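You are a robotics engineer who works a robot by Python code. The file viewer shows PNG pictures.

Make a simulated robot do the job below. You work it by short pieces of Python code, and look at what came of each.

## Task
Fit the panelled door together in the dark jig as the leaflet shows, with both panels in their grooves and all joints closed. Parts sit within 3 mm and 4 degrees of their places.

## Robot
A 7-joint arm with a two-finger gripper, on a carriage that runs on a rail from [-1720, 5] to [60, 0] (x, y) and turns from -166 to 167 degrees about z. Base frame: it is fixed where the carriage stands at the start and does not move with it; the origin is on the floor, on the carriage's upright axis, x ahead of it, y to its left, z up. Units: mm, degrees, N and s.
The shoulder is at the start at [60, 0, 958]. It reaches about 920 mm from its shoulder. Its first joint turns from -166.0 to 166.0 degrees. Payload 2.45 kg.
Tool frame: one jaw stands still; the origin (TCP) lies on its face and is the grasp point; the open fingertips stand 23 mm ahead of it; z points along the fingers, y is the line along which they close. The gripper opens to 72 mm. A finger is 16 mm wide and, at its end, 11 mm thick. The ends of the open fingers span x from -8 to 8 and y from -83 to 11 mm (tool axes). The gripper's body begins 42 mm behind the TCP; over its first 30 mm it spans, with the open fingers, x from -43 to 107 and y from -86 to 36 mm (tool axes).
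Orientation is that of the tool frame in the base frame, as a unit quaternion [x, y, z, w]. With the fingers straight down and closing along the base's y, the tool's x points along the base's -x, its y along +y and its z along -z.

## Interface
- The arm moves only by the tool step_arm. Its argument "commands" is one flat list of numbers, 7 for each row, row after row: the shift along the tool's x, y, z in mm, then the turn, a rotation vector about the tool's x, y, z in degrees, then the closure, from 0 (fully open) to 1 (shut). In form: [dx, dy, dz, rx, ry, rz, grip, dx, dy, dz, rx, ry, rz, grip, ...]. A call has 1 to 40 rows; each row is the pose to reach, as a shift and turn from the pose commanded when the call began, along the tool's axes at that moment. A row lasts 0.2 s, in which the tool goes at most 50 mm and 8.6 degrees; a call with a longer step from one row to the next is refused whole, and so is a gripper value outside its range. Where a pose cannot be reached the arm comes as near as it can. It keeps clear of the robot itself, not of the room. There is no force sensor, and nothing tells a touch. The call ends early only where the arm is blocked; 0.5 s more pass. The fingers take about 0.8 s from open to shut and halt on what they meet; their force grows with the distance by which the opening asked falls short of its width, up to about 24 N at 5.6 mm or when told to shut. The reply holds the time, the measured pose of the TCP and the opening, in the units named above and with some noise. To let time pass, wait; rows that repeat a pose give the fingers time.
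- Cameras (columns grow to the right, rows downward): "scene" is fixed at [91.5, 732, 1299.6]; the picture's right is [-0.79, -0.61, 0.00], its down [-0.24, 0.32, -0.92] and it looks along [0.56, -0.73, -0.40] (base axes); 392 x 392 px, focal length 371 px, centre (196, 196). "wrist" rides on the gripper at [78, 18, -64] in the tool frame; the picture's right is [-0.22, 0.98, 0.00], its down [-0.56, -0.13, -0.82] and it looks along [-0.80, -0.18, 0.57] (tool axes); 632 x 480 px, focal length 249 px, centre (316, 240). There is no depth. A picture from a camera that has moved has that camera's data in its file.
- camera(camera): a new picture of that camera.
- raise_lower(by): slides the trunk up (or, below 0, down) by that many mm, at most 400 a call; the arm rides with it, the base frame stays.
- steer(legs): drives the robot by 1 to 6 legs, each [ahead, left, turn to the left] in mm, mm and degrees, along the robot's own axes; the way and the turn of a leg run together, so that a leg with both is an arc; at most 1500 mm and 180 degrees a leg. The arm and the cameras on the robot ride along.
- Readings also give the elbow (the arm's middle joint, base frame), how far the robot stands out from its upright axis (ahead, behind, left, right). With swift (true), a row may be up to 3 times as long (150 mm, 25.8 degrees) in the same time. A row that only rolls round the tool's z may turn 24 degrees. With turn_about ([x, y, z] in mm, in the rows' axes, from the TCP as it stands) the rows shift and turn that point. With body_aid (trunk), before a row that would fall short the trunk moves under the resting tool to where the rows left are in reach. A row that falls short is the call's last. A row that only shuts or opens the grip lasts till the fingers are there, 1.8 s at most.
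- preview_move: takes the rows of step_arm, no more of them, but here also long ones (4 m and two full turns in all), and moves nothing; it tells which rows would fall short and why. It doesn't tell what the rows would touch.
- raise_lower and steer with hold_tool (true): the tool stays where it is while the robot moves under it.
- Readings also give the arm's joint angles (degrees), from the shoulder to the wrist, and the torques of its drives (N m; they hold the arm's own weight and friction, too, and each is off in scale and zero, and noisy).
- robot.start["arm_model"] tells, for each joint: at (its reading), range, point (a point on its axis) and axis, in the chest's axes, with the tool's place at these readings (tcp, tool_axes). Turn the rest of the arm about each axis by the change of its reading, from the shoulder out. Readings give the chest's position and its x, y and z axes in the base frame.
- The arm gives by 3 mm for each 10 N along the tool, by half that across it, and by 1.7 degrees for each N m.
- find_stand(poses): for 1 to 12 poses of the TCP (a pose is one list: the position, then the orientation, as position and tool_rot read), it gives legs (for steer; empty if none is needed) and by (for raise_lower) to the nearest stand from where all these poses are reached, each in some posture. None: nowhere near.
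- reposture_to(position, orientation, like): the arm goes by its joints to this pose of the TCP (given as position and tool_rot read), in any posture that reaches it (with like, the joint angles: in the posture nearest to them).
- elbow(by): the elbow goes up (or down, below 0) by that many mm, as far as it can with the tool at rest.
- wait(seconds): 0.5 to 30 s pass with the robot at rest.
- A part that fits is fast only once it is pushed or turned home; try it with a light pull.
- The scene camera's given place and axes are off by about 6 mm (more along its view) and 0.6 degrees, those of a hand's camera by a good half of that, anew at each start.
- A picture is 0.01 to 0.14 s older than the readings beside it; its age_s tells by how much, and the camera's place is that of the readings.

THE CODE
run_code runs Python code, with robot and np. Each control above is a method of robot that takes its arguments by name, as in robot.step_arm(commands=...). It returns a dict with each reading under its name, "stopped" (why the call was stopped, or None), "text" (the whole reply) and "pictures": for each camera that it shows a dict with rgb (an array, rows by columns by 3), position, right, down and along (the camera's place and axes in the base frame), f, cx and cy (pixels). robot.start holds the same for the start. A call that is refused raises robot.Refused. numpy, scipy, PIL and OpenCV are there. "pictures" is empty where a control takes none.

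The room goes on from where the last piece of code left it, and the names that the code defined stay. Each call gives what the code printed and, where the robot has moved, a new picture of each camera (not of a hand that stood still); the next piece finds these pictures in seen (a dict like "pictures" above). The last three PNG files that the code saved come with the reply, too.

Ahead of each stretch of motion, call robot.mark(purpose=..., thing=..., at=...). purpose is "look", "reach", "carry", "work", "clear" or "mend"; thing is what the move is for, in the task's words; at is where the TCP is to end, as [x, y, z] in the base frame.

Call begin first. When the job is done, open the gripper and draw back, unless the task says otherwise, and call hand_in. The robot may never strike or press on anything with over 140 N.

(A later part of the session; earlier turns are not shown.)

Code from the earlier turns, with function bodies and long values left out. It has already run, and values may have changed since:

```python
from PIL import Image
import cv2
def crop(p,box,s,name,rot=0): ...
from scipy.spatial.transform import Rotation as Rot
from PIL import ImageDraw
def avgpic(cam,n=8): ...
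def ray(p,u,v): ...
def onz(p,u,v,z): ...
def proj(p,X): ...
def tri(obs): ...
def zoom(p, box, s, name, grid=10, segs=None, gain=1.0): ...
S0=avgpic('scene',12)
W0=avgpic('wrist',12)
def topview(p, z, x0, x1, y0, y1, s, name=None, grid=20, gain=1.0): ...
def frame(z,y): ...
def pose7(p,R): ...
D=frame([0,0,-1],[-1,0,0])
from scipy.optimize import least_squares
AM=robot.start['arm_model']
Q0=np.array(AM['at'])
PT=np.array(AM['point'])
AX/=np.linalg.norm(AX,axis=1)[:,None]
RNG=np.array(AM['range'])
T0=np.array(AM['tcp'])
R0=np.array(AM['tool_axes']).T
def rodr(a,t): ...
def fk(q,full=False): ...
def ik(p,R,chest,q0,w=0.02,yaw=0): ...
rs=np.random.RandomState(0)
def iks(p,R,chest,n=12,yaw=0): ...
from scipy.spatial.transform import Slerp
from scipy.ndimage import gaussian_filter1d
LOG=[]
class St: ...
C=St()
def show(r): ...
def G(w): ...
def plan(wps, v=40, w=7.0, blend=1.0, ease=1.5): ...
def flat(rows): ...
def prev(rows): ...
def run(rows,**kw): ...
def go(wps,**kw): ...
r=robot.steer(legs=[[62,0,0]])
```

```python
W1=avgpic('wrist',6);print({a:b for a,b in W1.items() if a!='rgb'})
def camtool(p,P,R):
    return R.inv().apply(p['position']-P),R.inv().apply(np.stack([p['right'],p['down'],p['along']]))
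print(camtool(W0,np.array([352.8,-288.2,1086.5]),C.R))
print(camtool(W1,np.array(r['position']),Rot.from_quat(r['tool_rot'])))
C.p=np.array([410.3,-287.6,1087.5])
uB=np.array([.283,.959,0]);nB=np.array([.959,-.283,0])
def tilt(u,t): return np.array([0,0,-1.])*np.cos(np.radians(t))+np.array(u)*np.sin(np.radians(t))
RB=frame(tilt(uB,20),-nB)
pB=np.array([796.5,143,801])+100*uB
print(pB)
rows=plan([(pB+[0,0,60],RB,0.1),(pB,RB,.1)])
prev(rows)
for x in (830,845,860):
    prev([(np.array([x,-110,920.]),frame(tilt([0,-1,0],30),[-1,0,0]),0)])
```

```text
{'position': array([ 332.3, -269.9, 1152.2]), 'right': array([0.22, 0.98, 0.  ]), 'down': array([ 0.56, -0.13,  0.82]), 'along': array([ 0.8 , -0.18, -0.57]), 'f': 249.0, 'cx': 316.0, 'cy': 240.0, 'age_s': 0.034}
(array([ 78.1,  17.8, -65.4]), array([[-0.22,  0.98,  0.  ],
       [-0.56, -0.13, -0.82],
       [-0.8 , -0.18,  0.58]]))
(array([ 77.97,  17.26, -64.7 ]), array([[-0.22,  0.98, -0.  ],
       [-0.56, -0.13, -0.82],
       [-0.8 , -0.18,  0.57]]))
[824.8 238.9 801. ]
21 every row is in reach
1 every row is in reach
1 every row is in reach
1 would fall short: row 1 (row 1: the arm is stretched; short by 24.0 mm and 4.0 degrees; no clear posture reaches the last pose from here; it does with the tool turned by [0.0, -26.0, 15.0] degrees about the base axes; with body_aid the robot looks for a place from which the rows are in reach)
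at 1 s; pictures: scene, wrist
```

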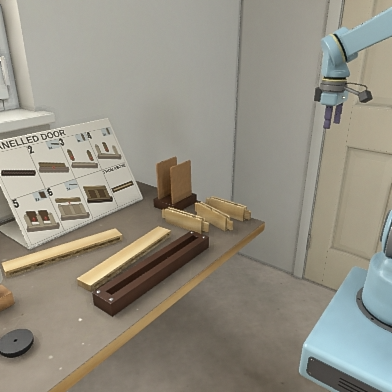

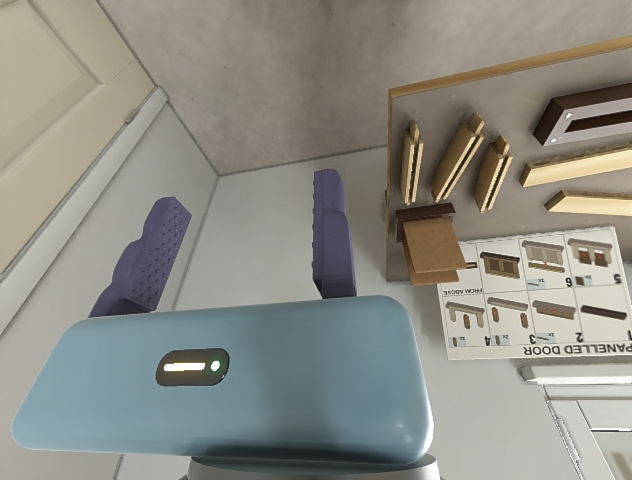

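```python
robot.mark(purpose='reach',thing='first stile',at=[825,239,801])
Rw=Rot.from_euler('z',-22,degrees=True)*D
r=go([((660,20,950),Rw,0.05)])
PICS={}
def snap(name,n=6,scene=False):
    p=avgpic('wrist',n);p['cmd']=(C.p.copy(),C.R);p['read']=(np.array(C.last['position']),Rot.from_quat(C.last['tool_rot']));p['w']=C.last['width'];p['q']=C.last['joint angles']
    PICS[name]=p
    if scene:
        s=avgpic('scene',n);s['cmd']=p['cmd'];PICS['s'+name]=s
    return p
W2=snap('W2');print(camtool(W2,*W2['read']));print(camtool(W2,*W2['cmd']))
zoom(W2,(0,0,632,330),2.2,'a.png',grid=20)
```

```text
t 3.9 pos [658.8, 20.4, 949.1] err [-1.2  0.4 -0.9] rerr [-0.06  0.1  -0.02] w 68.7 stopped None
 q [30.6, 43.3, 53.9, 90.7, -59.4, 77.6, -58.1] tau [0.11, -31.78, 4.47, -7.68, -0.03, -0.11, 0.01] chest [57.0, 0.2, 958.5] elbow [387.0, -123.0, 1238.0]
(array([ 78.15,  16.74, -65.65]), array([[-0.22,  0.98, -0.  ],
       [-0.56, -0.13, -0.82],
       [-0.8 , -0.18,  0.57]]))
(array([ 78.11,  17.95, -64.9 ]), array([[-0.22,  0.98, -0.  ],
       [-0.56, -0.13, -0.82],
       [-0.8 , -0.17,  0.58]]))
at 4 s; pictures: scene, wrist, a.png
```

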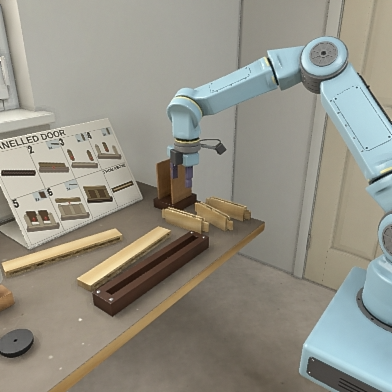

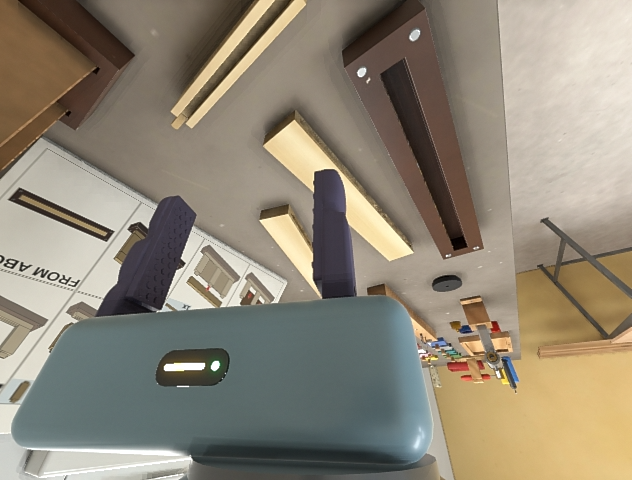

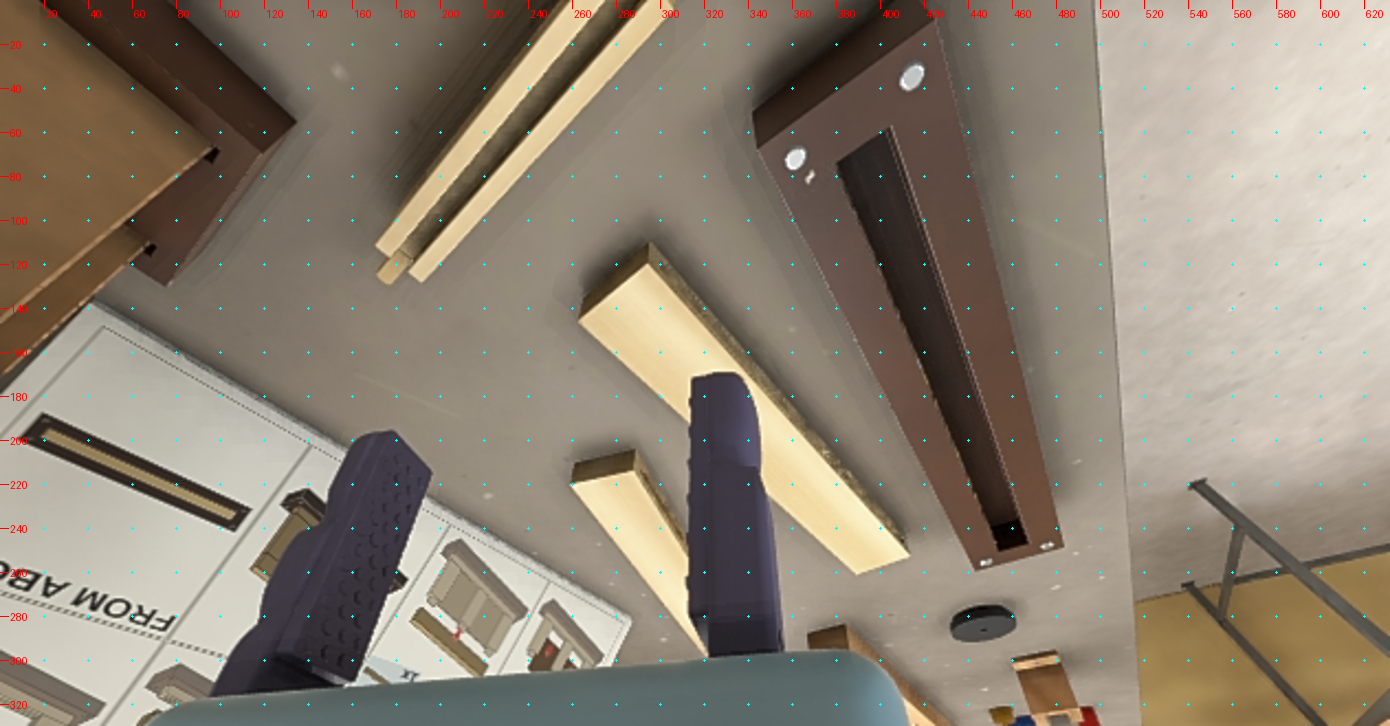

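```python
W2=snap('W2',12,scene=True)
zoom(W2,(330,0,450,110),9,'a.png',gain=1.6)
zoom(W2,(420,200,500,275),12,'b.png',gain=1.6)
zoom(W2,(0,0,320,230),4,'c.png',gain=1.2,grid=20)
```

```text
at 4 s; pictures: a.png, b.png, c.png
```

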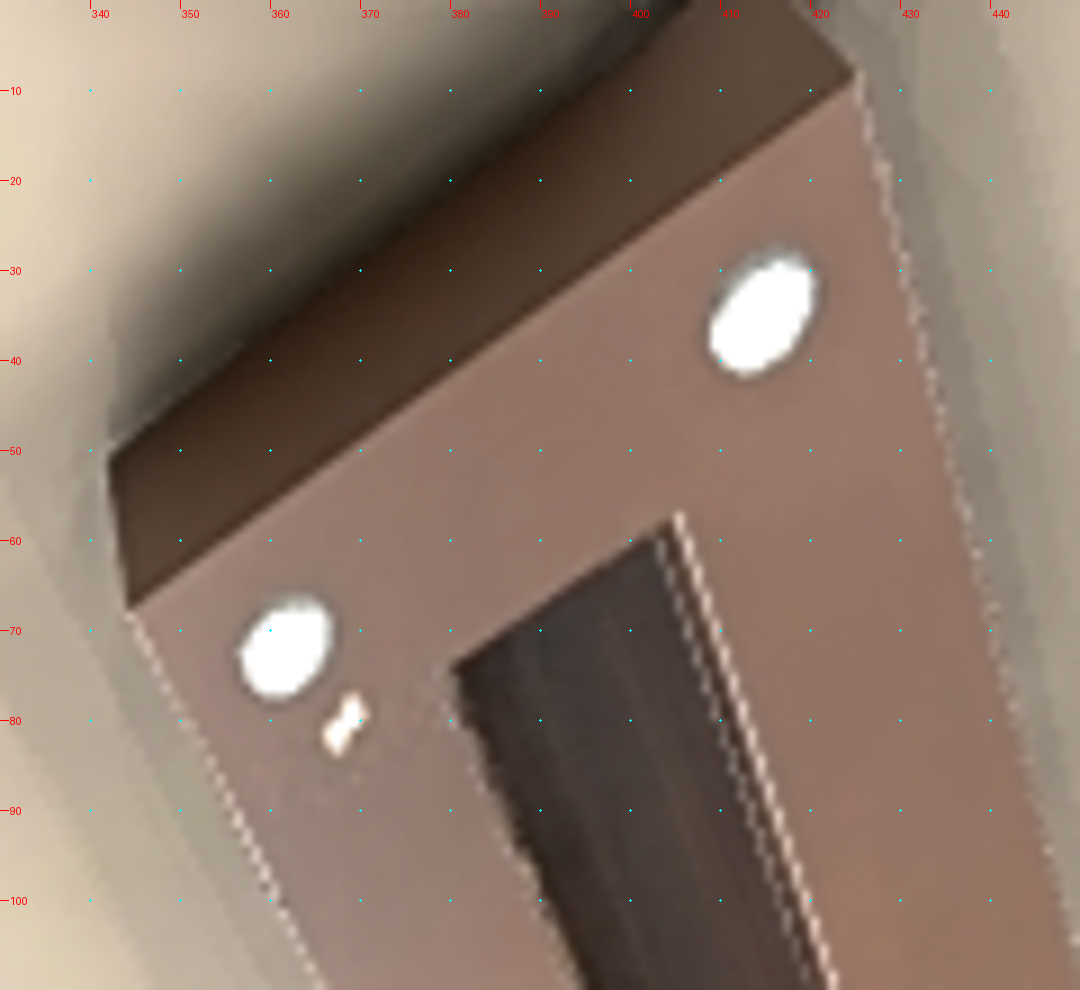

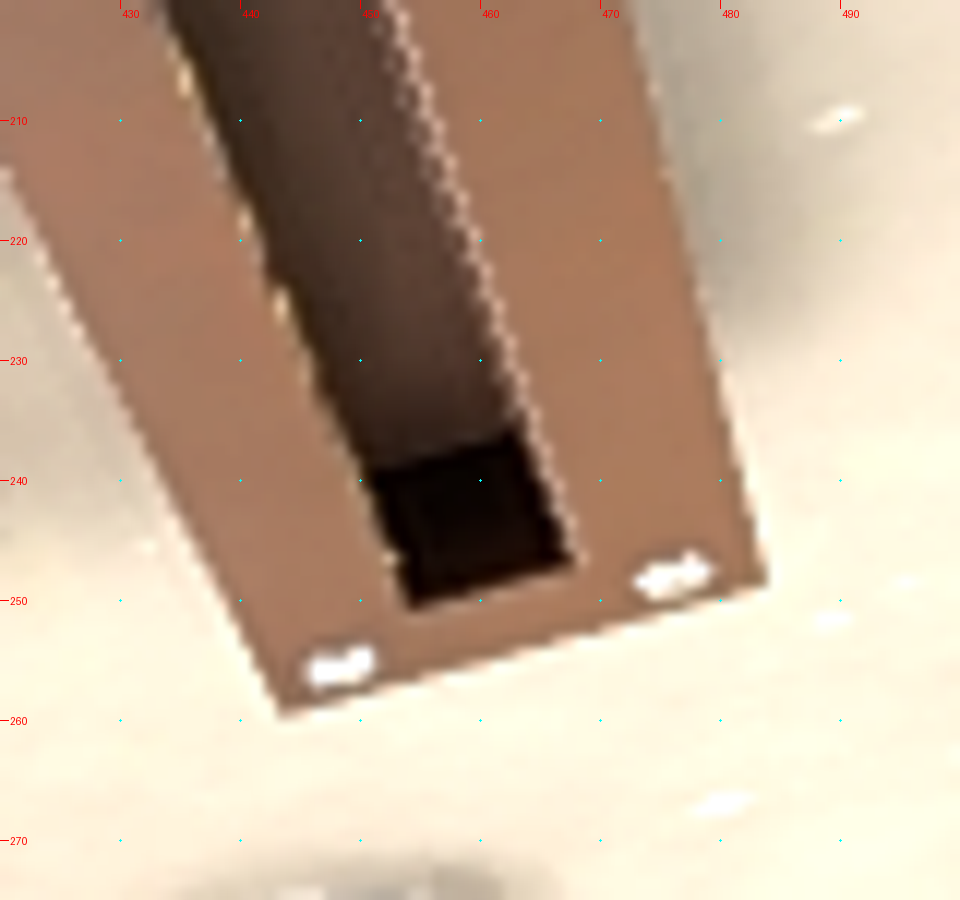

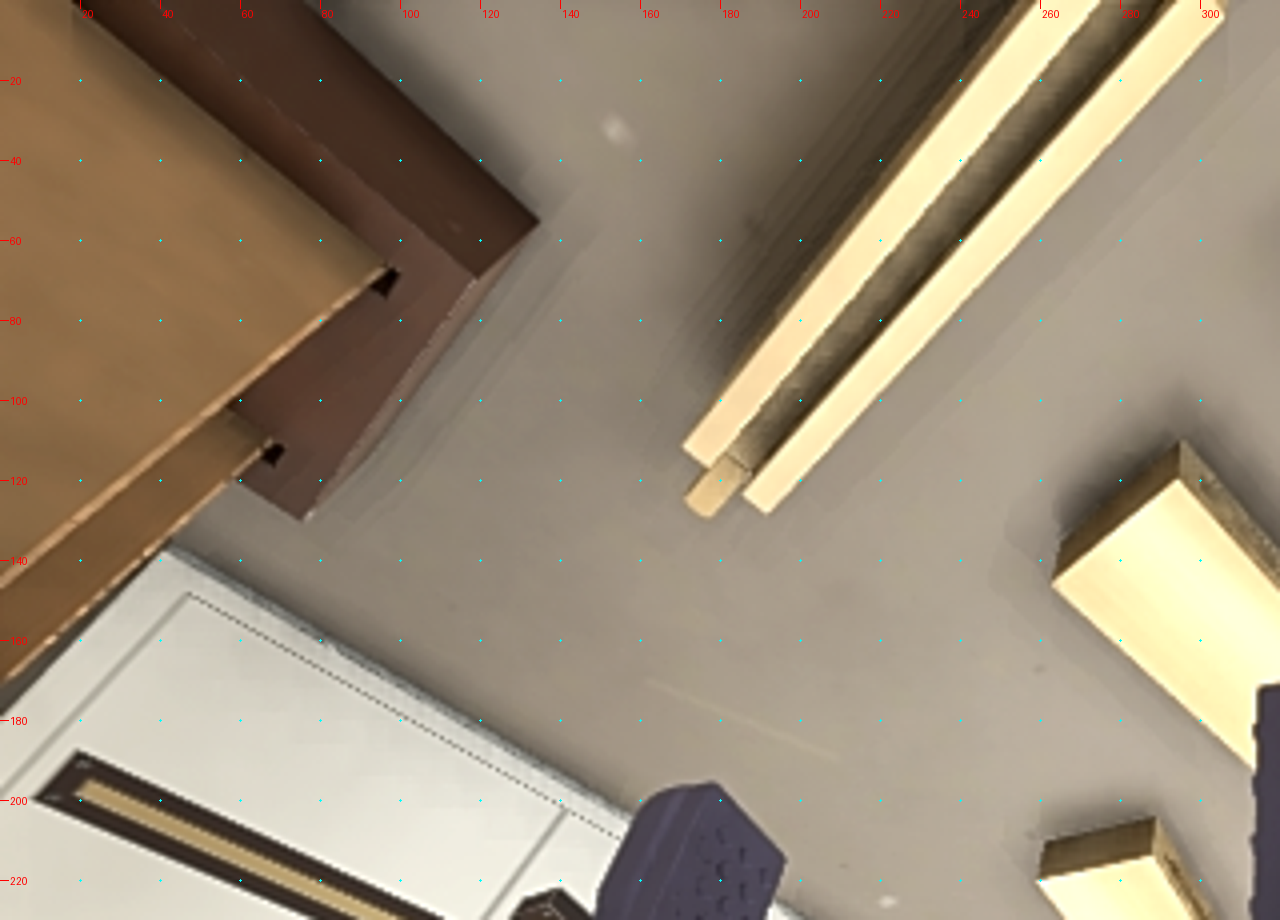

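```python
np.set_printoptions(precision=2,suppress=True,linewidth=150)
PICS['W0']=W0;PICS['W1']=W1;PICS['S0']=S0
W0['cmd']=(np.array([352.7,-288.4,1087.0]),Rot.from_quat([0,1,0,0]))
# nominal mount from given data
Mc=np.array([78.05,18.0,-64.7])
Ma=camtool(W0,*W0['cmd'])[1];print(Ma*1000);print(camtool(W2,*W2['cmd'])[1]*1000)
tc={'position':Mc,'right':Ma[0],'down':Ma[1],'along':Ma[2],'f':249.,'cx':316.,'cy':240.}
print(proj(tc,[[8,0,23],[-8,0,23],[8,-72,23],[-8,-72,23],[8,11,23],[8,0,-23],[8,-72,-23],[-8,-72,-23]]))
OBS={ # name: {pic:(u,v)}
'sc1':{'S0':(203.5,237.3),'W0':(548.3,149.6),'W2':(414.6,35.2)},
'sc2':{'S0':(191.5,232.5),'W0':(536,169.2),'W2':(361.7,72.2)},
'sc3':{'S0':(98.2,291.7),'W2':(448.3,255.4)},
'sc4':{'S0':(111,299.2),'W2':(476.1,247.9)},
'j1':{'S0':(208.7,236.8),'W0':(544,145),'W2':(425.5,8.3)},
'j2':{'W0':(527.3,173.7),'W2':(343.8,67.8)},
'j2b':{'W0':(518.8,162),'W2':(342,50.7)},
'j3':{'S0':(92.5,292.5),'W2':(443.2,259.9)},
'j4':{'S0':(111.3,303.7),'W2':(484,248.7)},
's1':{'W0':(551.5,153.5),'W2':(405,57.3)},
's2':{'W0':(545.7,163),'W2':(380,73.8)},
's3':{'S0':(105.5,291.3),'W2':(454,250.8)},
's4':{'S0':(111.5,294.7),'W2':(468,247.2)},
'A1':{'S0':(171,230.3),'W0':(518.5,191.5),'W2':(294.5,119.5)},
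'A2':{'S0':(158.7,226),'W0':(511.5,206.5),'W2':(262.7,145.7)},
'A3':{'S0':(76.7,278.7),'W2':(389.5,260.5)},
'A4':{'S0':(90,285.3),'W2':(413.3,251.7)},
'B1':{'S0':(122,234.7),'W0':(551.5,214),'W2':(288.2,213.3)},
'B2':{'S0':(115.5,228.2),'W0':(535.7,226.7),'W2':(259.3,220)},
'm1':{'S0':(101,225.2),'W0':(514.3,239.2),'W2':(221.7,225.2)},
'm2':{'S0':(137.2,309.3),'W2':(501,261.7)},
'rk1':{'W0':(447,219),'W2':(134.7,55.5)},
'rk2':{'W0':(450.5,228.3),'W2':(119.7,69.3)},
'tc':{'S0':(264.5,222),'W0':(391.5,132.5)},
'p1a':{'S0':(170.5,167),'W0':(459.9,280.3)},
'p1b':{'S0':(190,159.8),'W0':(413.5,284.7)},
'p2a':{'S0':(156.5,163.7),'W0':(453.7,291.5)},
'p2b':{'S0':(176,156.3),'W0':(410.7,295.5)},
}
CAL=np.zeros(12)
def corr(p,cal=None):
    cal=CAL if cal is None else cal
    c=cal[:6] if p['f']<300 else cal[6:12]
    B=np.stack([p['right'],p['down'],p['along']],1)
    U,_,Vt=np.linalg.svd(B);B=U@Vt
    q=dict(p);q['position']=p['position']+B@c[:3]
    B2=B@Rot.from_rotvec(np.radians(c[3:6])).as_matrix()
    q['right'],q['down'],q['along']=B2.T
    return q
def ba(useF=True):
    global CAL,PTS
    names=list(OBS);X0=np.array([tri([(PICS[k],*uv) for k,uv in OBS[n].items()])[0] for n in names])
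    def f(x):
        cal=x[:12];X=x[12:].reshape(-1,3);cams={k:corr(PICS[k],cal) for k in set(k for n in names for k in OBS[n])}
        r=[cal[:3]/2.5,cal[3:6]/.3,cal[6:9]/6,cal[9:12]/.5]
        for n,Xi in zip(names,X):
            for k,uv in OBS[n].items(): r.append((proj(cams[k],Xi)-uv)/.4)
        if useF:
            r.append(((proj(corr(tc,cal),[[8,-71.9,23],[-8,-71.9,23],[8,0,23]])-[[173.5,196.3],[191.8,215.8],[314,171.2]])/1.0).ravel())
        return np.concatenate(r)
    s=least_squares(f,np.r_[CAL,X0.ravel()],loss='soft_l1');CAL=s.x[:12];PTS=dict(zip(names,s.x[12:].reshape(-1,3)))
    cov=np.linalg.inv(s.jac.T@s.jac)
    print('cal',CAL,'\n sd',np.sqrt(np.diag(cov))[:12],'cost',s.cost)
for u in(False,True):
    ba(u)
    for n,X in PTS.items(): print(n,X,[ (k,np.round(proj(corr(PICS[k]),X)-uv,1).tolist()) for k,uv in OBS[n].items()])
    print(proj(corr(tc),[[8,0,23],[8,-72,23],[-8,-72,23]]))
```

```text
[[-220.2  975.5    0.5]
 [-561.4 -126.3 -817.9]
 [-797.7 -180.3  575.5]]
[[-215.96  976.4    -3.2 ]
 [-561.3  -126.87 -817.8 ]
 [-798.97 -174.83  575.4 ]]
[[311.25 171.54]
 [318.92 196.96]
 [169.08 197.27]
 [189.42 217.82]
 [335.99 167.07]
 [309.67 262.45]
 [128.55 282.97]
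 [158.58 298.48]]
cal [ 0.47 -0.58 -0.93  0.18  0.06 -0.23 -1.52  1.79 -4.18 -0.43  0.31 -0.15] 
 sd [2.18 2.32 2.   0.2  0.2  0.17 4.27 4.56 5.76 0.25 0.27 0.25] cost 90.93325305273707
sc1 [589.95  39.81 801.89] [('S0', [0.0, -0.3]), ('W0', [-0.0, -0.2]), ('W2', [-0.0, 0.0])]
sc2 [629.81  39.78 801.93] [('S0', [0.2, -0.0]), ('W0', [0.1, -0.1]), ('W2', [-0.1, 0.0])]
sc3 [629.68 358.1  802.62] [('S0', [0.2, 0.1]), ('W2', [-0.1, 0.1])]
sc4 [589.7  358.05 803.04] [('S0', [0.2, 0.1]), ('W2', [-0.1, 0.2])]
j1 [580.05  29.94 801.42] [('S0', [0.0, 0.0]), ('W0', [0.2, 0.0]), ('W2', [-0.1, -0.1])]
j2 [639.69  30.36 800.12] [('W0', [-0.4, 0.1]), ('W2', [0.2, 0.1])]
j2b [638.8   29.94 768.51] [('W0', [-0.3, 0.1]), ('W2', [0.1, 0.1])]
j3 [638.97 366.85 802.74] [('S0', [-0.4, -0.3]), ('W2', [0.1, -0.3])]
j4 [579.65 366.8  803.07] [('S0', [-0.1, -0.1]), ('W2', [0.0, -0.1])]
s1 [599.53  48.69 802.21] [('W0', [0.0, 0.0]), ('W2', [-0.0, -0.0])]
s2 [618.64  48.68 802.14] [('W0', [-0.3, 0.0]), ('W2', [0.1, 0.1])]
s3 [619.26 347.93 802.68] [('S0', [-0.0, -0.0]), ('W2', [0.0, -0.0])]
s4 [599.7  348.19 803.3 ] [('S0', [0.1, 0.1]), ('W2', [-0.1, 0.1])]
A1 [700.28  45.96 787.19] [('S0', [-0.4, 0.1]), ('W0', [0.1, 0.3]), ('W2', [0.1, -0.2])]
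A2 [744.04  48.97 788.11] [('S0', [-0.3, -0.0]), ('W0', [-0.0, 0.3]), ('W2', [0.1, -0.1])]
A3 [721.43 346.21 787.37] [('S0', [0.1, 0.1]), ('W2', [-0.1, 0.1])]
A4 [677.96 342.73 786.63] [('S0', [0.4, 0.3]), ('W2', [-0.1, 0.3])]
B1 [790.7  145.89 786.49] [('S0', [0.1, 0.1]), ('W0', [0.2, -0.0]), ('W2', [-0.2, 0.0])]
B2 [832.55 132.73 787.61] [('S0', [-0.0, -0.0]), ('W0', [0.2, -0.0]), ('W2', [-0.1, -0.1])]
m1 [909.23 123.81 768.5 ] [('S0', [-0.0, -0.1]), ('W0', [-0.0, -0.1]), ('W2', [0.0, 0.0])]
m2 [563.55 394.5  817.2 ] [('S0', [-32.2, -0.4]), ('W2', [0.2, -0.6])]
rk1 [784.57 -65.09 767.49] [('W0', [0.1, -0.2]), ('W2', [-0.1, 0.0])]
rk2 [784.72 -65.12 794.98] [('W0', [0.1, -0.3]), ('W2', [-0.1, 0.0])]
tc [ 530.54 -199.04  765.45] [('S0', [0.2, 0.2]), ('W0', [0.0, 0.1])]
p1a [803.8  -78.72 918.15] [('S0', [0.1, 0.4]), ('W0', [0.0, 0.2])]
p1b [ 801.28 -172.37  919.34] [('S0', [-0.0, -0.2]), ('W0', [-0.0, -0.1])]
p2a [862.44 -78.55 917.75] [('S0', [0.0, 0.0]), ('W0', [0.0, 0.0])]
p2b [ 861.44 -173.19  919.22] [('S0', [-0.0, -0.2]), ('W0', [-0.0, -0.1])]
[[310.24 174.26]
 [169.13 198.97]
 [189.22 219.32]]
cal [-1.2   0.85 -1.5   0.12  0.12 -0.23 -2.34  1.19 -6.98 -0.39  0.29 -0.09] 
 sd [0.55 0.58 0.95 0.18 0.09 0.13 4.06 4.28 5.77 0.23 0.25 0.22] cost 92.19770019098206
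sc1 [591.36  39.82 802.45] [('S0', [0.1, -0.3]), ('W0', [-0.0, -0.2]), ('W2', [-0.0, 0.0])]
sc2 [631.41  39.81 802.54] [('S0', [0.2, -0.0]), ('W0', [0.1, -0.1]), ('W2', [-0.1, 0.0])]
sc3 [630.98 359.45 803.69] [('S0', [0.2, 0.1]), ('W2', [-0.1, 0.1])]
sc4 [590.83 359.44 804.08] [('S0', [0.2, 0.1]), ('W2', [-0.1, 0.2])]
j1 [581.42  29.89 801.97] [('S0', [0.1, 0.0]), ('W0', [0.2, 0.0]), ('W2', [-0.1, -0.1])]
j2 [641.35  30.37 800.67] [('W0', [-0.5, 0.1]), ('W2', [0.2, 0.1])]
j2b [640.46  29.95 768.98] [('W0', [-0.3, 0.1]), ('W2', [0.1, 0.1])]
j3 [640.29 368.24 803.82] [('S0', [-0.4, -0.3]), ('W2', [0.1, -0.3])]
j4 [580.72 368.23 804.12] [('S0', [-0.1, -0.1]), ('W2', [0.0, -0.1])]
s1 [600.98  48.76 802.76] [('W0', [0.0, 0.0]), ('W2', [-0.0, -0.0])]
s2 [620.18  48.76 802.7 ] [('W0', [-0.3, 0.0]), ('W2', [0.1, 0.1])]
s3 [620.52 349.25 803.72] [('S0', [-0.0, -0.0]), ('W2', [0.0, -0.0])]
s4 [600.87 349.54 804.34] [('S0', [0.1, 0.1]), ('W2', [-0.1, 0.1])]
A1 [702.14  46.04 787.89] [('S0', [-0.4, 0.1]), ('W0', [0.1, 0.4]), ('W2', [0.1, -0.2])]
A2 [746.02  49.06 788.9 ] [('S0', [-0.3, -0.0]), ('W0', [-0.0, 0.3]), ('W2', [0.1, -0.2])]
A3 [723.08 347.46 788.45] [('S0', [0.1, 0.1]), ('W2', [-0.1, 0.1])]
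A4 [679.46 343.99 787.66] [('S0', [0.4, 0.3]), ('W2', [-0.1, 0.3])]
B1 [792.74 146.37 787.4 ] [('S0', [0.1, 0.1]), ('W0', [0.2, -0.0]), ('W2', [-0.1, 0.0])]
B2 [834.7  133.15 788.58] [('S0', [-0.0, -0.0]), ('W0', [0.2, 0.0]), ('W2', [-0.1, -0.1])]
m1 [911.56 124.23 769.51] [('S0', [-0.0, -0.1]), ('W0', [-0.0, -0.1]), ('W2', [0.0, 0.0])]
m2 [564.52 396.04 818.33] [('S0', [-32.2, -0.4]), ('W2', [0.2, -0.7])]
rk1 [786.78 -65.35 768.12] [('W0', [0.1, -0.2]), ('W2', [-0.1, 0.0])]
rk2 [786.91 -65.41 795.73] [('W0', [0.2, -0.3]), ('W2', [-0.1, 0.0])]
tc [ 531.97 -200.07  765.67] [('S0', [0.2, 0.2]), ('W0', [0.0, 0.1])]
p1a [805.83 -79.14 919.46] [('S0', [0.1, 0.4]), ('W0', [0.0, 0.2])]
p1b [ 803.33 -173.15  920.63] [('S0', [-0.1, -0.2]), ('W0', [-0.0, -0.1])]
p2a [864.63 -78.94 919.15] [('S0', [0.0, 0.0]), ('W0', [0.0, 0.0])]
p2b [ 863.64 -173.93  920.6 ] [('S0', [-0.0, -0.2]), ('W0', [-0.0, -0.1])]
[[313.75 171.13]
 [172.79 196.  ]
 [192.44 216.54]]
at 4 s; pictures: none, as the robot has not moved
```

```python
del OBS['m2'];ba(True)
Sc=corr(S0)
B4=onz(Sc,5.3,271.7,788);B3=onz(Sc,1.5,263,788);print(PTS['B1'],PTS['B2'],B3,B4)
uB=(B4+B3-PTS['B1']-PTS['B2']);uB[2]=0;print(np.linalg.norm(uB)/2);uB/=np.linalg.norm(uB);nB=np.array([uB[1],-uB[0],0]);print(uB)
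RB=frame(tilt(uB,20),-nB)
pB=PTS['B1']+uB*105;pB[2]=769+27.5;print(pB)
hov=pB-nB*6+np.array([0,0,50])-uB*15
rows=plan([(hov+[-30,-35,45],Rot.from_euler('z',0,degrees=True)*RB,G(64)),(hov,RB,G(64))])
prev(rows)
r=run(rows)
W3=snap('W3',10,scene=True);print(camtool(W3,*W3['read']));print(camtool(W3,*W3['cmd']))
zoom(W3,(100,0,560,330),2.8,'a.png',grid=20)
```

```text
cal [-1.19  0.91 -1.51  0.14  0.11 -0.21 -0.78  1.32 -6.39 -0.39  0.21 -0.06] 
 sd [0.55 0.58 0.95 0.18 0.09 0.13 3.86 4.24 5.67 0.23 0.23 0.22] cost 10.932368142418056
[792.67 146.25 787.42] [834.65 133.04 788.57] [921.4  418.61 788.  ] [879.12 431.3  788.  ]
298.1595699237141
[0.29 0.96 0.  ]
[823.17 246.72 796.5 ]
9 every row is in reach
t 6.2 pos [812.2, 233.9, 846.6] err [-0.87 -0.21  0.1 ] rerr [-0.09 -0.14 -0.08] w 64.0 stopped None
 q [2.1, 72.4, 53.9, 46.4, -59.0, 74.7, -63.9] tau [0.24, -44.74, 4.64, -6.42, 0.15, -0.25, -0.03] chest [56.1, 0.4, 956.6] elbow [512.8, 15.5, 1060.7]
(array([ 76.97,  16.5 , -63.53]), array([[-0.22,  0.98, -0.  ],
       [-0.56, -0.13, -0.82],
       [-0.8 , -0.18,  0.57]]))
(array([ 77.31,  17.49, -63.79]), array([[-0.22,  0.98,  0.  ],
       [-0.56, -0.13, -0.82],
       [-0.8 , -0.18,  0.57]]))
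at 6 s; pictures: scene, wrist, a.png
```

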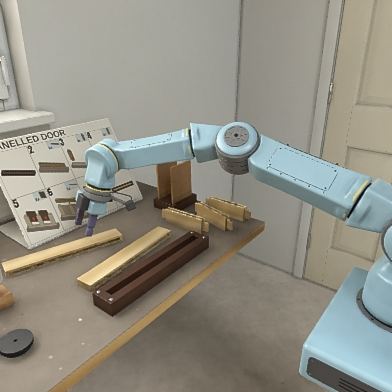

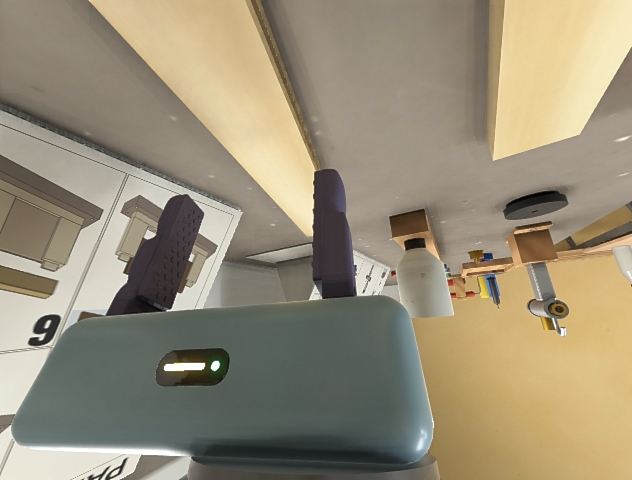

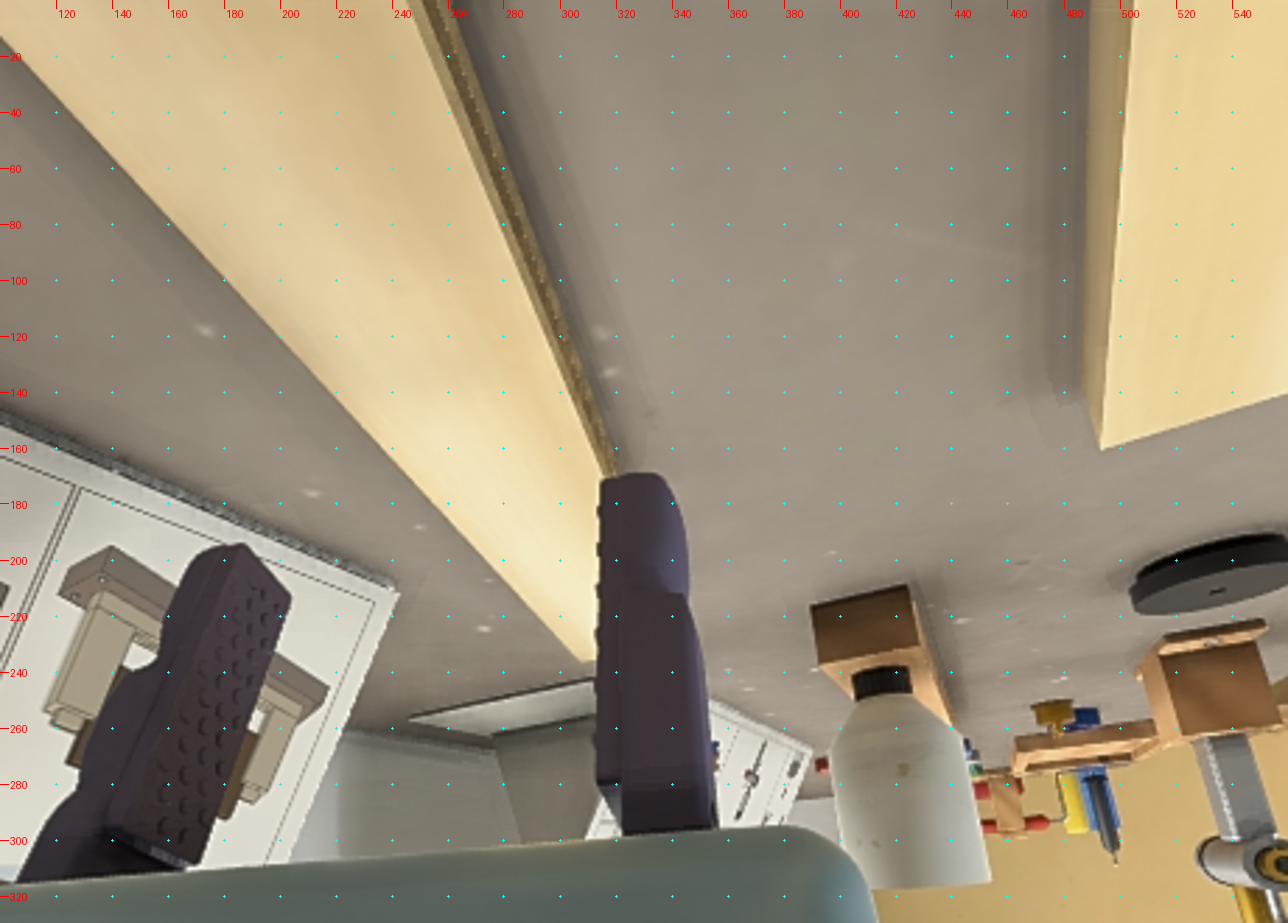

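```python
from scipy.ndimage import map_coordinates
def edge(p,a,b,n=15,sr=3.0,sign=0):
    a=np.array(a,float);b=np.array(b,float);t=(b-a)/np.linalg.norm(b-a);nn=np.array([-t[1],t[0]])
    im=p['rgb'].astype(float);out=[]
    s=np.arange(-sr-1,sr+1.01,.125)
    for c in np.linspace(a,b,n):
        prof=0
        for o in(-1,0,1):
            q=c+o*t+s[:,None]*nn-.5
            prof=prof+np.stack([map_coordinates(im[...,k],[q[:,1],q[:,0]],order=1,mode='nearest') for k in range(3)],1)/3
        g=gaussian_filter1d(prof,4,axis=0,order=1)
        m=np.linalg.norm(g,axis=1) if sign==0 else sign*g.sum(1)
        i=8+np.argmax(m[8:-8]);d=0
        den=m[i-1]-2*m[i]+m[i+1]
        if den<0: d=np.clip(.5*(m[i-1]-m[i+1])/den,-1,1)
        out.append(c+(s[i]+d*.125)*nn)
    return np.array(out)
def linefit(E):
    for _ in range(3):
        c=E.mean(0);U,S_,Vt=np.linalg.svd(E-c);d=(E-c)@Vt[1];k=np.abs(d)<max(2*d.std(),.15);E=E[k]
    t=(E-c)@Vt[0];return c+t[0]*Vt[0],c+t[-1]*Vt[0],d.std()
c3=corr(W3)
for nm,a,b in [('back',(100,13),(305,233)),('near',(248,5),(312,165))]:
    e0,e1,sd=linefit(edge(W3,a,b,25));print(nm,e0,e1,sd)
    for z in(787,788):
        X=np.array([onz(c3,*e0,z),onz(c3,*e1,z)]);print(z,X,(X-PTS['B1'])@nB)
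print(onz(c3,493.3,160.5,787.5),PTS['A3'],onz(c3,582.5,134,787.5),PTS['A4'],onz(c3,307.5,236,787.5),B3)
```

```text
back [100.16  12.85] [304.42 233.54] 0.04562342618535902
787 [[849.81 166.99 787.  ]
 [921.15 408.88 787.  ]] [48.65 46.67]
788 [[848.96 166.78 788.  ]
 [919.54 406.1  788.  ]] [47.89 45.93]
near [247.15   5.34] [313.21 164.51] 0.032134969028943666
787 [[809.45 188.94 787.  ]
 [835.88 279.24 787.  ]] [3.66 2.73]
788 [[809.03 188.49 788.  ]
 [835.18 277.84 788.  ]] [3.38 2.46]
[726.54 348.49 787.5 ] [723.01 347.14 788.48] [680.04 346.05 787.5 ] [679.42 343.68 787.7 ] [922.87 419.46 787.5 ] [921.4  418.61 788.  ]
at 6 s; pictures: none, as the robot has not moved
```

```python
def RZ(a): return Rot.from_euler('z',a,degrees=True)
def boxsegs(c,R,h,which):
    # which: list of (axis, s1, s2) edges along axis with signs on the next two axes
    M=R.as_matrix() if isinstance(R,Rot) else R;out=[]
    for ax,s1,s2 in which:
        a1,a2=(ax+1)%3,(ax+2)%3
        o=c+M[:,a1]*h[a1]*s1+M[:,a2]*h[a2]*s2
        out.append((o-M[:,ax]*h[ax],o+M[:,ax]*h[ax]))
    return out
TOP=[(0,1,1),(0,-1,1),(1,1,1),(1,1,-1)];VERT=[(2,a,b) for a in(1,-1) for b in(1,-1)];BOT=[(0,1,-1),(0,-1,-1),(1,-1,1),(1,-1,-1)]
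def blocked(o,X,boxes,sh=0.6):
    bl=np.zeros(len(X),bool)
    for c,R,h in boxes:
        M=R.as_matrix() if isinstance(R,Rot) else R
        oo=(o-c)@M;d=(X-o)@M;d[np.abs(d)<1e-9]=1e-9;hh=np.maximum(np.array(h)-sh,.1)
        t1=(-hh-oo)/d;t2=(hh-oo)/d
        tn=np.minimum(t1,t2).max(1);tf=np.maximum(t1,t2).min(1)
        bl|=(tn<tf)&(tn<1)&(tf>0)
    return bl
def handmask(p):
    m=np.zeros(p['rgb'].shape[:2],np.uint8)
    if p['f']>300:
        if 'mask' in p:
            for poly in p['mask']: cv2.fillPoly(m,[np.array(poly,np.int32)],1)
        return m
    cv2.fillPoly(m,[np.array([(0,440),(66,320),(385,292),(412,305),(436,420),(442,480),(0,480)],np.int32)],1)
    cv2.fillPoly(m,[np.array([(311,169),(336,166),(348,200),(359,300),(311,300)],np.int32)],1)
    w=p.get('w',72)
    P=np.array([[x,-w-y,z] for x in(-8.5,8.5) for y,z in((0,23.5),(11,23.5),(15,0),(20,-42),(0,-42))])
    cv2.fillConvexPoly(m,cv2.convexHull(proj(corr(tc),P).astype(np.int32)),1)
    return cv2.dilate(m,np.ones((7,7),np.uint8))
def findedges(p,cam,segs,boxes,sr=2.0,step=4,ming=0.25):
    im=p['rgb'].astype(np.float32);m=handmask(p);H,Wd=m.shape;out=[]
    s=np.arange(-sr-1,sr+1.01,.125)
    for k,(a,b) in enumerate(segs):
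        ts=np.linspace(0,1,300);X=a+ts[:,None]*(b-a)
        ok=((X-cam['position'])@cam['along'])>15
        if ok.sum()<5: continue
        ts=ts[ok];X=X[ok];uv=proj(cam,X);L=np.r_[0,np.cumsum(np.linalg.norm(np.diff(uv,axis=0),axis=1))]
        if L[-1]<6 or L[-1]>1e5: continue
        st=step if L[-1]>40 else step/2
        ts=np.interp(np.arange(2.5,L[-1]-2.4,st),L,ts);X=a+ts[:,None]*(b-a);t=uv[-1]-uv[0];t/=np.linalg.norm(t);nn=np.array([-t[1],t[0]]);uv=proj(cam,X)
        ok=(uv[:,0]>4)&(uv[:,0]<Wd-4)&(uv[:,1]>4)&(uv[:,1]<H-4)
        ts,X,uv=ts[ok],X[ok],uv[ok]
        if not len(ts): continue
        ok=(m[uv[:,1].astype(int),uv[:,0].astype(int)]==0)&~blocked(cam['position'],X,boxes)
        ts,X,uv=ts[ok],X[ok],uv[ok]
        if not len(ts): continue
        prof=0
        for o in(-1,0,1):
            q=(uv[:,None,:]+o*t+s[None,:,None]*nn-.5).astype(np.float32)
            prof=prof+np.stack([map_coordinates(im[...,c],[q[...,1],q[...,0]],order=1,mode='nearest') for c in range(3)],-1)/3
        g=np.linalg.norm(gaussian_filter1d(prof,4,axis=1,order=1),axis=2)
        for j in range(len(ts)):
            i=8+np.argmax(g[j,8:-8]);den=g[j,i-1]-2*g[j,i]+g[j,i+1]
            if i in(8,len(s)-9) or den>=0 or g[j,i]<ming*4: continue
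            out.append((k,ts[j],*(uv[j]+(s[i]+.0625*(g[j,i-1]-g[j,i+1])/den)*nn),*nn))
    return np.array(out).reshape(-1,6)
def edgeres(cam,segs,E):
    if not len(E): return np.zeros(0)
    Sg=np.array(segs);k=E[:,0].astype(int);X=Sg[k,0]+E[:,1:2]*(Sg[k,1]-Sg[k,0])
    cnt=np.bincount(k)[k]
    return ((proj(cam,X)-E[:,2:4])*E[:,4:6]).sum(1),np.minimum(1,np.sqrt(4/cnt))
PAR=dict(zt=769.,jx=611.,jy=199.,ja=0.,jz=802.5,jw=60.,jl=338.,sw=19.5,sl=300.,L=298.,W=44.5,T=18.5,
 Ax=712.5,Ay=196.5,Aa=4.3,Bx=858.,By=282.,Ba=-16.8)
def m_jig(P):
    c=np.array([P['jx'],P['jy'],(P['jz']+P['zt'])/2]);R=RZ(P['ja']).as_matrix();h=np.array([P['jw'],P['jl'],P['jz']-P['zt']])/2
    return boxsegs(c,R,h,TOP+VERT+BOT)+boxsegs(c,R,np.array([P['sw']/2,P['sl']/2,h[2]]),TOP),[(c,R,h)]
def m_flat(n):
    def m(P):
        c=np.array([P[n+'x'],P[n+'y'],P['zt']+P['T']/2]);R=RZ(P[n+'a']).as_matrix();h=np.array([P['W'],P['L'],P['T']])/2
        return boxsegs(c,R,h,TOP+VERT),[(c,R,h)]
    return m
MODELS={'jig':m_jig,'A':m_flat('A'),'B':m_flat('B')}
VIEWS={'S0':['jig','A','B'],'W0':['jig','A','B'],'W1':['jig','A','B'],'W2':['jig','A','B'],'W3':['A','B']}
DP={}
def build(P,names):
    sg=[];bx=[]
    for n in names:
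        a,b=MODELS[n](P);sg+=a;bx+=b
    return sg,bx
def camof(k,cal=None,dp=None):
    p=PICS[k];q=corr(p,cal);d=DP.get(k) if dp is None else dp
    if d is not None and p['f']<300:
        Rd=Rot.from_rotvec(np.radians(d[3:]));piv=p['cmd'][0] if 'cmd' in p else q['position']
        q['position']=piv+Rd.apply(q['position']-piv)+d[:3]
        for a in('right','down','along'): q[a]=Rd.apply(q[a])
    return q
PRI={}
def fit(free,views,cal=True,srs=(3,2,1.5),obs=True,dp=True,verbose=True,sp=.6,sa=.12):
    global CAL
    vs=list(views);ws=[k for k in vs if PICS[k]['f']<300] if dp else []
    names=[n for n in OBS if sum(k in vs for k in OBS[n])>=2 and n in USEPTS] if obs else []
    for sr in srs:
        E={k:findedges(PICS[k],camof(k),*build(PAR,views[k]),sr=sr) for k in vs}
        for n in names:
            if n not in PTS: PTS[n]=tri([(camof(k),*uv) for k,uv in OBS[n].items()])[0]
        x0=np.r_[[PAR[f] for f in free],CAL if cal else [],np.ravel([DP.get(k,np.zeros(6)) for k in ws]),np.ravel([PTS[n] for n in names])]
        def unpack(x):
            P=dict(PAR);P.update(zip(free,x));i=len(free)
            c=x[i:i+12] if cal else CAL;i+=12*cal
            d={k:x[i+6*j:i+6*j+6] for j,k in enumerate(ws)};i+=6*len(ws)
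            return P,c,d,x[i:].reshape(-1,3)
        def f(x):
            P,c,d,X=unpack(x);r=[];cams={k:camof(k,c,d.get(k)) for k in vs};cache={}
            for k in vs:
                if len(E[k]):
                    sg=[]
                    for n in views[k]:
                        if n not in cache: cache[n]=MODELS[n](P)[0]
                        sg+=cache[n]
                    e,w=edgeres(cams[k],sg,E[k]);e=e/.35;r.append(w*np.sign(e)*np.sqrt(np.log1p(e*e)))
            for k in ws: r+=[d[k][:3]/sp,d[k][3:]/sa]
            for n,Xi in zip(names,X):
                for k,uv in OBS[n].items():
                    if k in cams: r.append((proj(cams[k],Xi)-uv)/.4)
                if n[0]=='m': r.append([(Xi[2]-P['zt'])/.1])
            for n in free:
                if n in PRI: r.append([(P[n]-PRI[n][0])/PRI[n][1]])
            if cal:
                r+=[c[:3]/2.5,c[3:6]/.3,c[6:9]/6,c[9:12]/.5]
                r.append(((proj(corr(tc,c),[[8,-71.9,23],[-8,-71.9,23],[8,0,23]])-[[173.5,196.3],[191.8,215.8],[314,171.2]])/1.0).ravel())
            return np.concatenate(r)
        s=least_squares(f,x0,max_nfev=15);P,c,d,X=unpack(s.x);PAR.update(P);CAL=np.array(c);DP.update(d);PTS.update(zip(names,X))
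    sd=np.sqrt(np.diag(np.linalg.pinv(s.jac.T@s.jac)))
    if verbose:
        print(' '.join('%s=%.2f(%.2f)'%(n,PAR[n],e) for n,e in zip(free,sd)))
        if cal: print('cal',CAL,'sd',sd[len(free):len(free)+12])
        for k in vs:
            if len(E[k]): print(k,len(E[k]),'med|e| %.2f'%np.median(np.abs(edgeres(camof(k),build(PAR,views[k])[0],E[k])[0])),DP.get(k))
    return E
def overlay(k,names,box,s,name,gain=1.,E=None):
    p=PICS[k];cam=camof(k);sg,bx=build(PAR,names)
    im=Image.fromarray(np.clip(p['rgb']*float(gain),0,255).astype(np.uint8)).crop(box);im=im.resize((int(im.width*s),int(im.height*s)),Image.BICUBIC);d=ImageDraw.Draw(im)
    for a,b in sg:
        X=a+np.linspace(0,1,max(6,int(np.linalg.norm(b-a)/1.5)))[:,None]*(b-a);X=X[((X-cam['position'])@cam['along'])>15]
        if not len(X): continue
        X=X[~blocked(cam['position'],X,bx)]
        for u,v in (proj(cam,X)-box[:2])*s: d.rectangle([u-.5,v-.5,u+.5,v+.5],fill=(255,0,0))
    im.save(name)
USEPTS={'sc1','sc2','sc3','sc4','m1','rk1','rk2','p1a','p1b','p2a','p2b'}
print(proj(c3,PTS['m1']),[ (proj(corr(W2),onz(c3,u,v,769)),proj(Sc,onz(c3,u,v,769))) for u,v in[(173,117.5),(211.5,175.7),(273,224.5),(318,132.7),(443.5,221.5)]])
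E=fit(list(PAR),VIEWS,srs=(5,3,2,1.5))
overlay('W2',VIEWS['W2'],(240,0,520,290),4,'a.png');overlay('W3',VIEWS['W3'],(60,0,632,260),2.4,'b.png');overlay('S0',VIEWS['S0'],(0,215,220,325),6,'c.png')
```

```text
[-169.7   -48.21] [(array([270.75, 247.55]), array([ 79.7 , 239.69])), (array([276.8 , 265.21]), array([ 55.44, 243.91])), (array([300.75, 290.63]), array([  3.69, 260.02])), (array([318.22, 251.03]), array([ 76.5 , 256.41])), (array([402.19, 292.55]), array([-19.9 , 328.75]))]
zt=767.93(0.94) jx=612.53(0.67) jy=198.97(0.78) ja=-0.06(0.11) jz=801.72(0.90) jw=59.54(0.18) jl=339.62(0.99) sw=19.48(0.23) sl=301.08(0.95) L=300.85(0.81) W=45.11(0.15) T=18.86(0.33) Ax=715.28(0.73) Ay=197.18(0.83) Aa=4.35(0.12) Bx=860.35(1.01) By=284.03(1.14) Ba=-16.63(0.14)
cal [ -0.3    0.79  -1.71   0.1   -0.19  -0.34   0.44  -0.64 -10.75  -0.45   0.05  -0.16] sd [0.46 0.42 0.76 0.1  0.09 0.08 2.73 2.28 2.43 0.12 0.16 0.09]
S0 282 med|e| 0.07 None
W0 276 med|e| 0.10 [-0.07  0.2   0.32  0.07 -0.14  0.08]
W1 235 med|e| 0.09 [ 0.05  0.12  0.02 -0.02  0.01 -0.  ]
W2 417 med|e| 0.15 [ 0.78 -0.26 -0.08 -0.13 -0.03 -0.06]
W3 217 med|e| 0.04 [-0.7  -0.13 -0.3  -0.06  0.   -0.03]
at 6 s; pictures: a.png, b.png, c.png
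```

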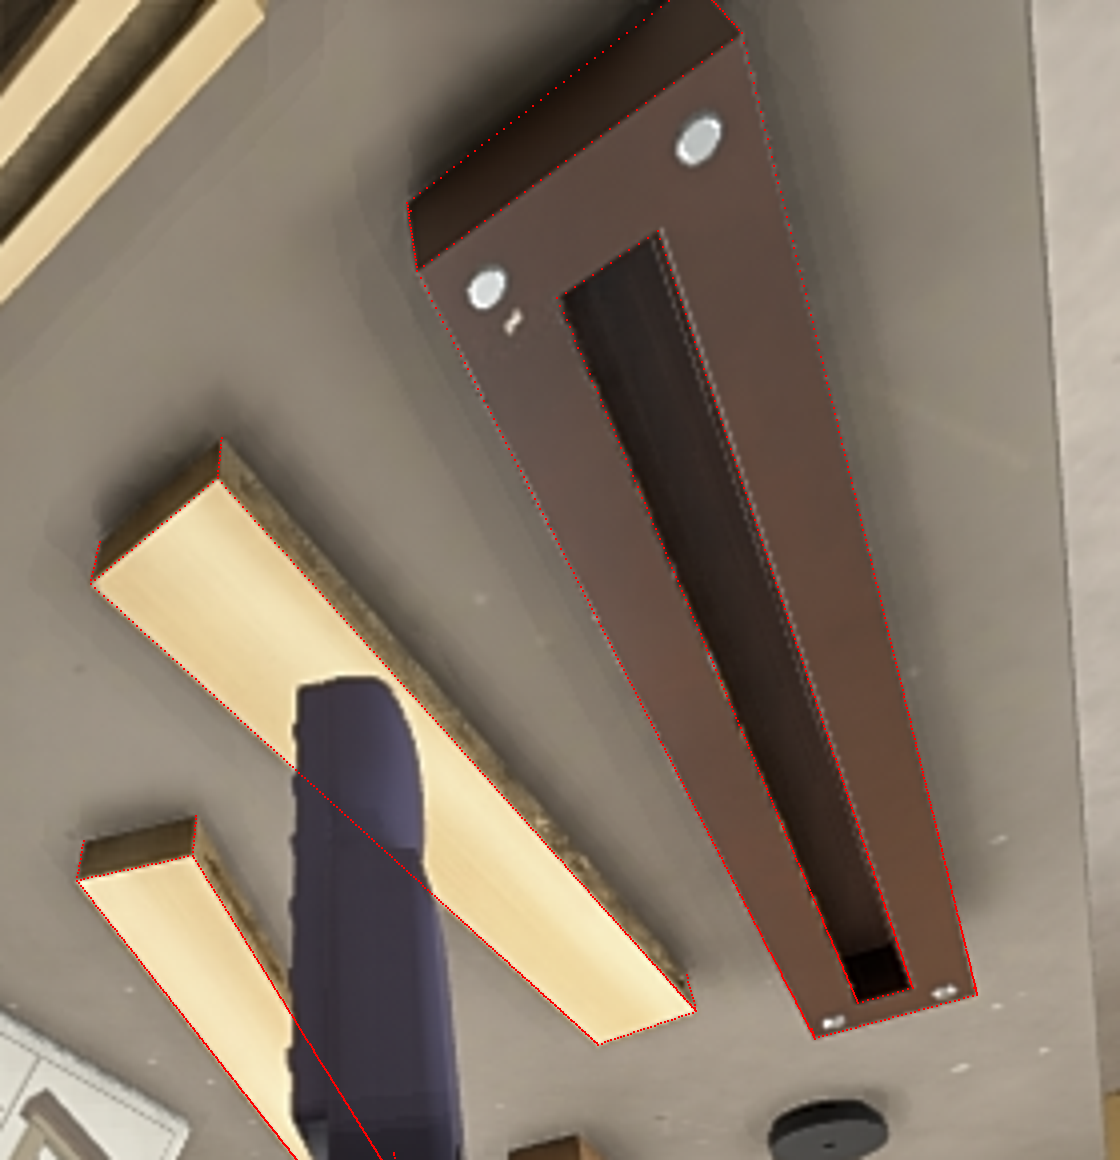

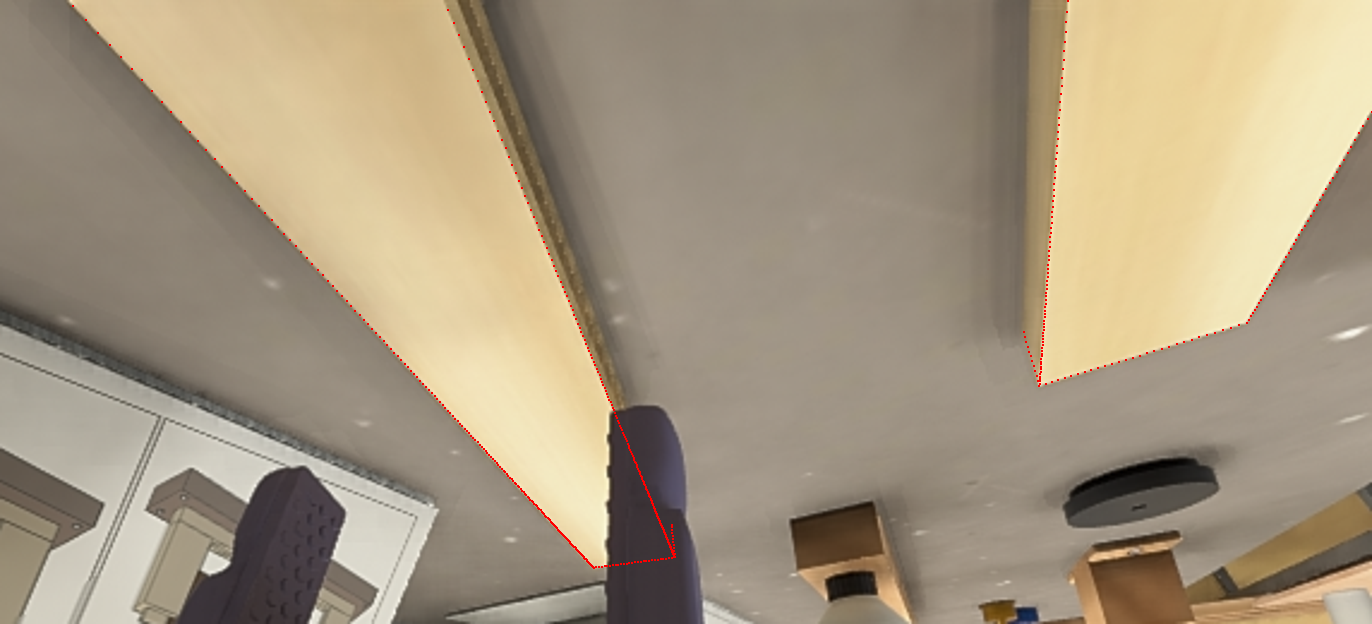

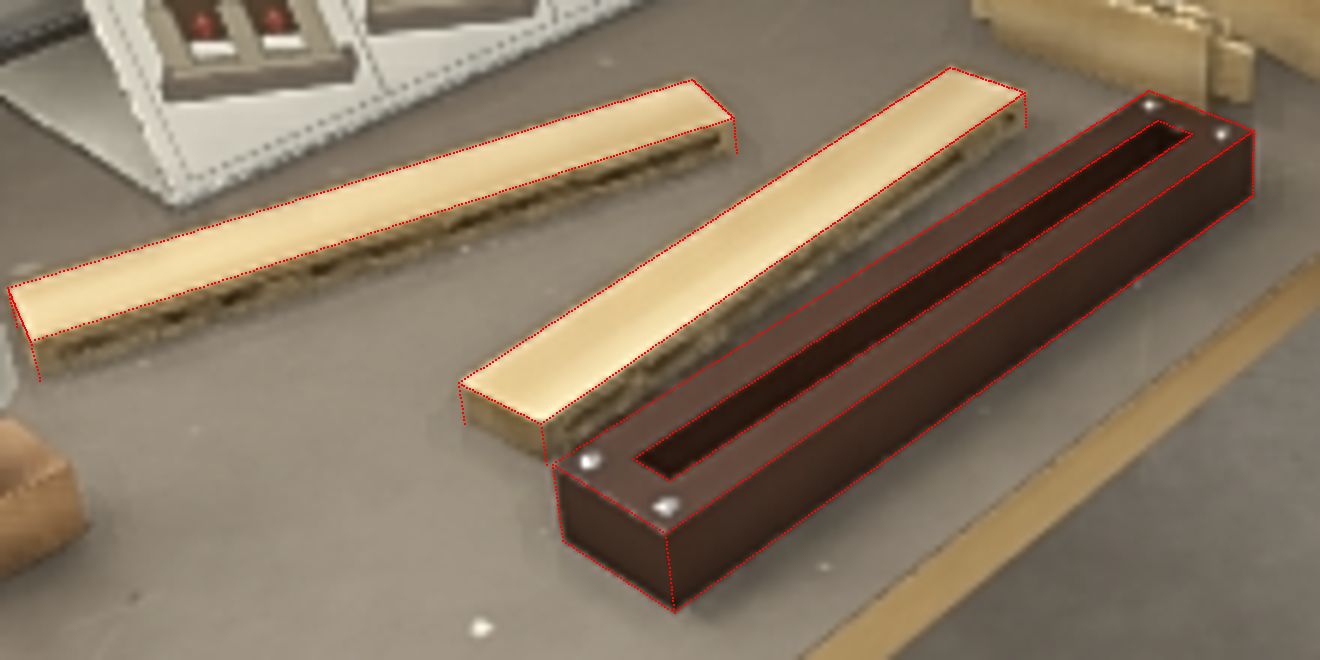

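```python
def onplane(p,u,v,n,d0):
    d=ray(p,u,v);n=np.array(n,float);return p['position']+d*(d0-p['position']@n)/(d@n)
print('slot floor',onplane(camof('W2'),457,237.6,[0,1,0],349.5),onplane(camof('W2'),461,249,[0,1,0],349.5))
uB=RZ(PAR['Ba']).apply([0,1,0]);nB=RZ(PAR['Ba']).apply([1,0,0]);cB=np.array([PAR['Bx'],PAR['By'],0])
RB=frame(tilt(uB,20),-nB)
pB=cB-nB*22.4-uB*45+[0,0,795.7];print(pB)
robot.mark(purpose='reach',thing='first stile',at=pB.tolist())
rows=plan([(pB-nB*4+[0,0,22],RB,G(62),22),(pB-nB*3,RB,G(60),12),(pB-nB*.3,RB,G(52),4)],ease=1.2)
rows+=[(rows[-1][0],RB,1.0)]
prev(rows)
r=run(rows)
W4=snap('W4',6)
```

```text
slot floor [612.38 349.5  780.04] [613.06 349.5  801.76]
[826.   247.33 795.7 ]
7 every row is in reach
t 8.5 pos [824.4, 247.3, 796.7] err [-1.32 -0.11  1.  ] rerr [-0.09 -0.05  0.1 ] w 44.3 stopped None
 q [-1.7, 78.7, 52.3, 38.3, -58.8, 74.4, -67.4] tau [-0.22, -45.75, 4.16, -6.58, 0.21, -0.19, -0.07] chest [56.2, 0.4, 956.5] elbow [518.7, 43.5, 1016.3]
at 9 s; pictures: scene, wrist
```

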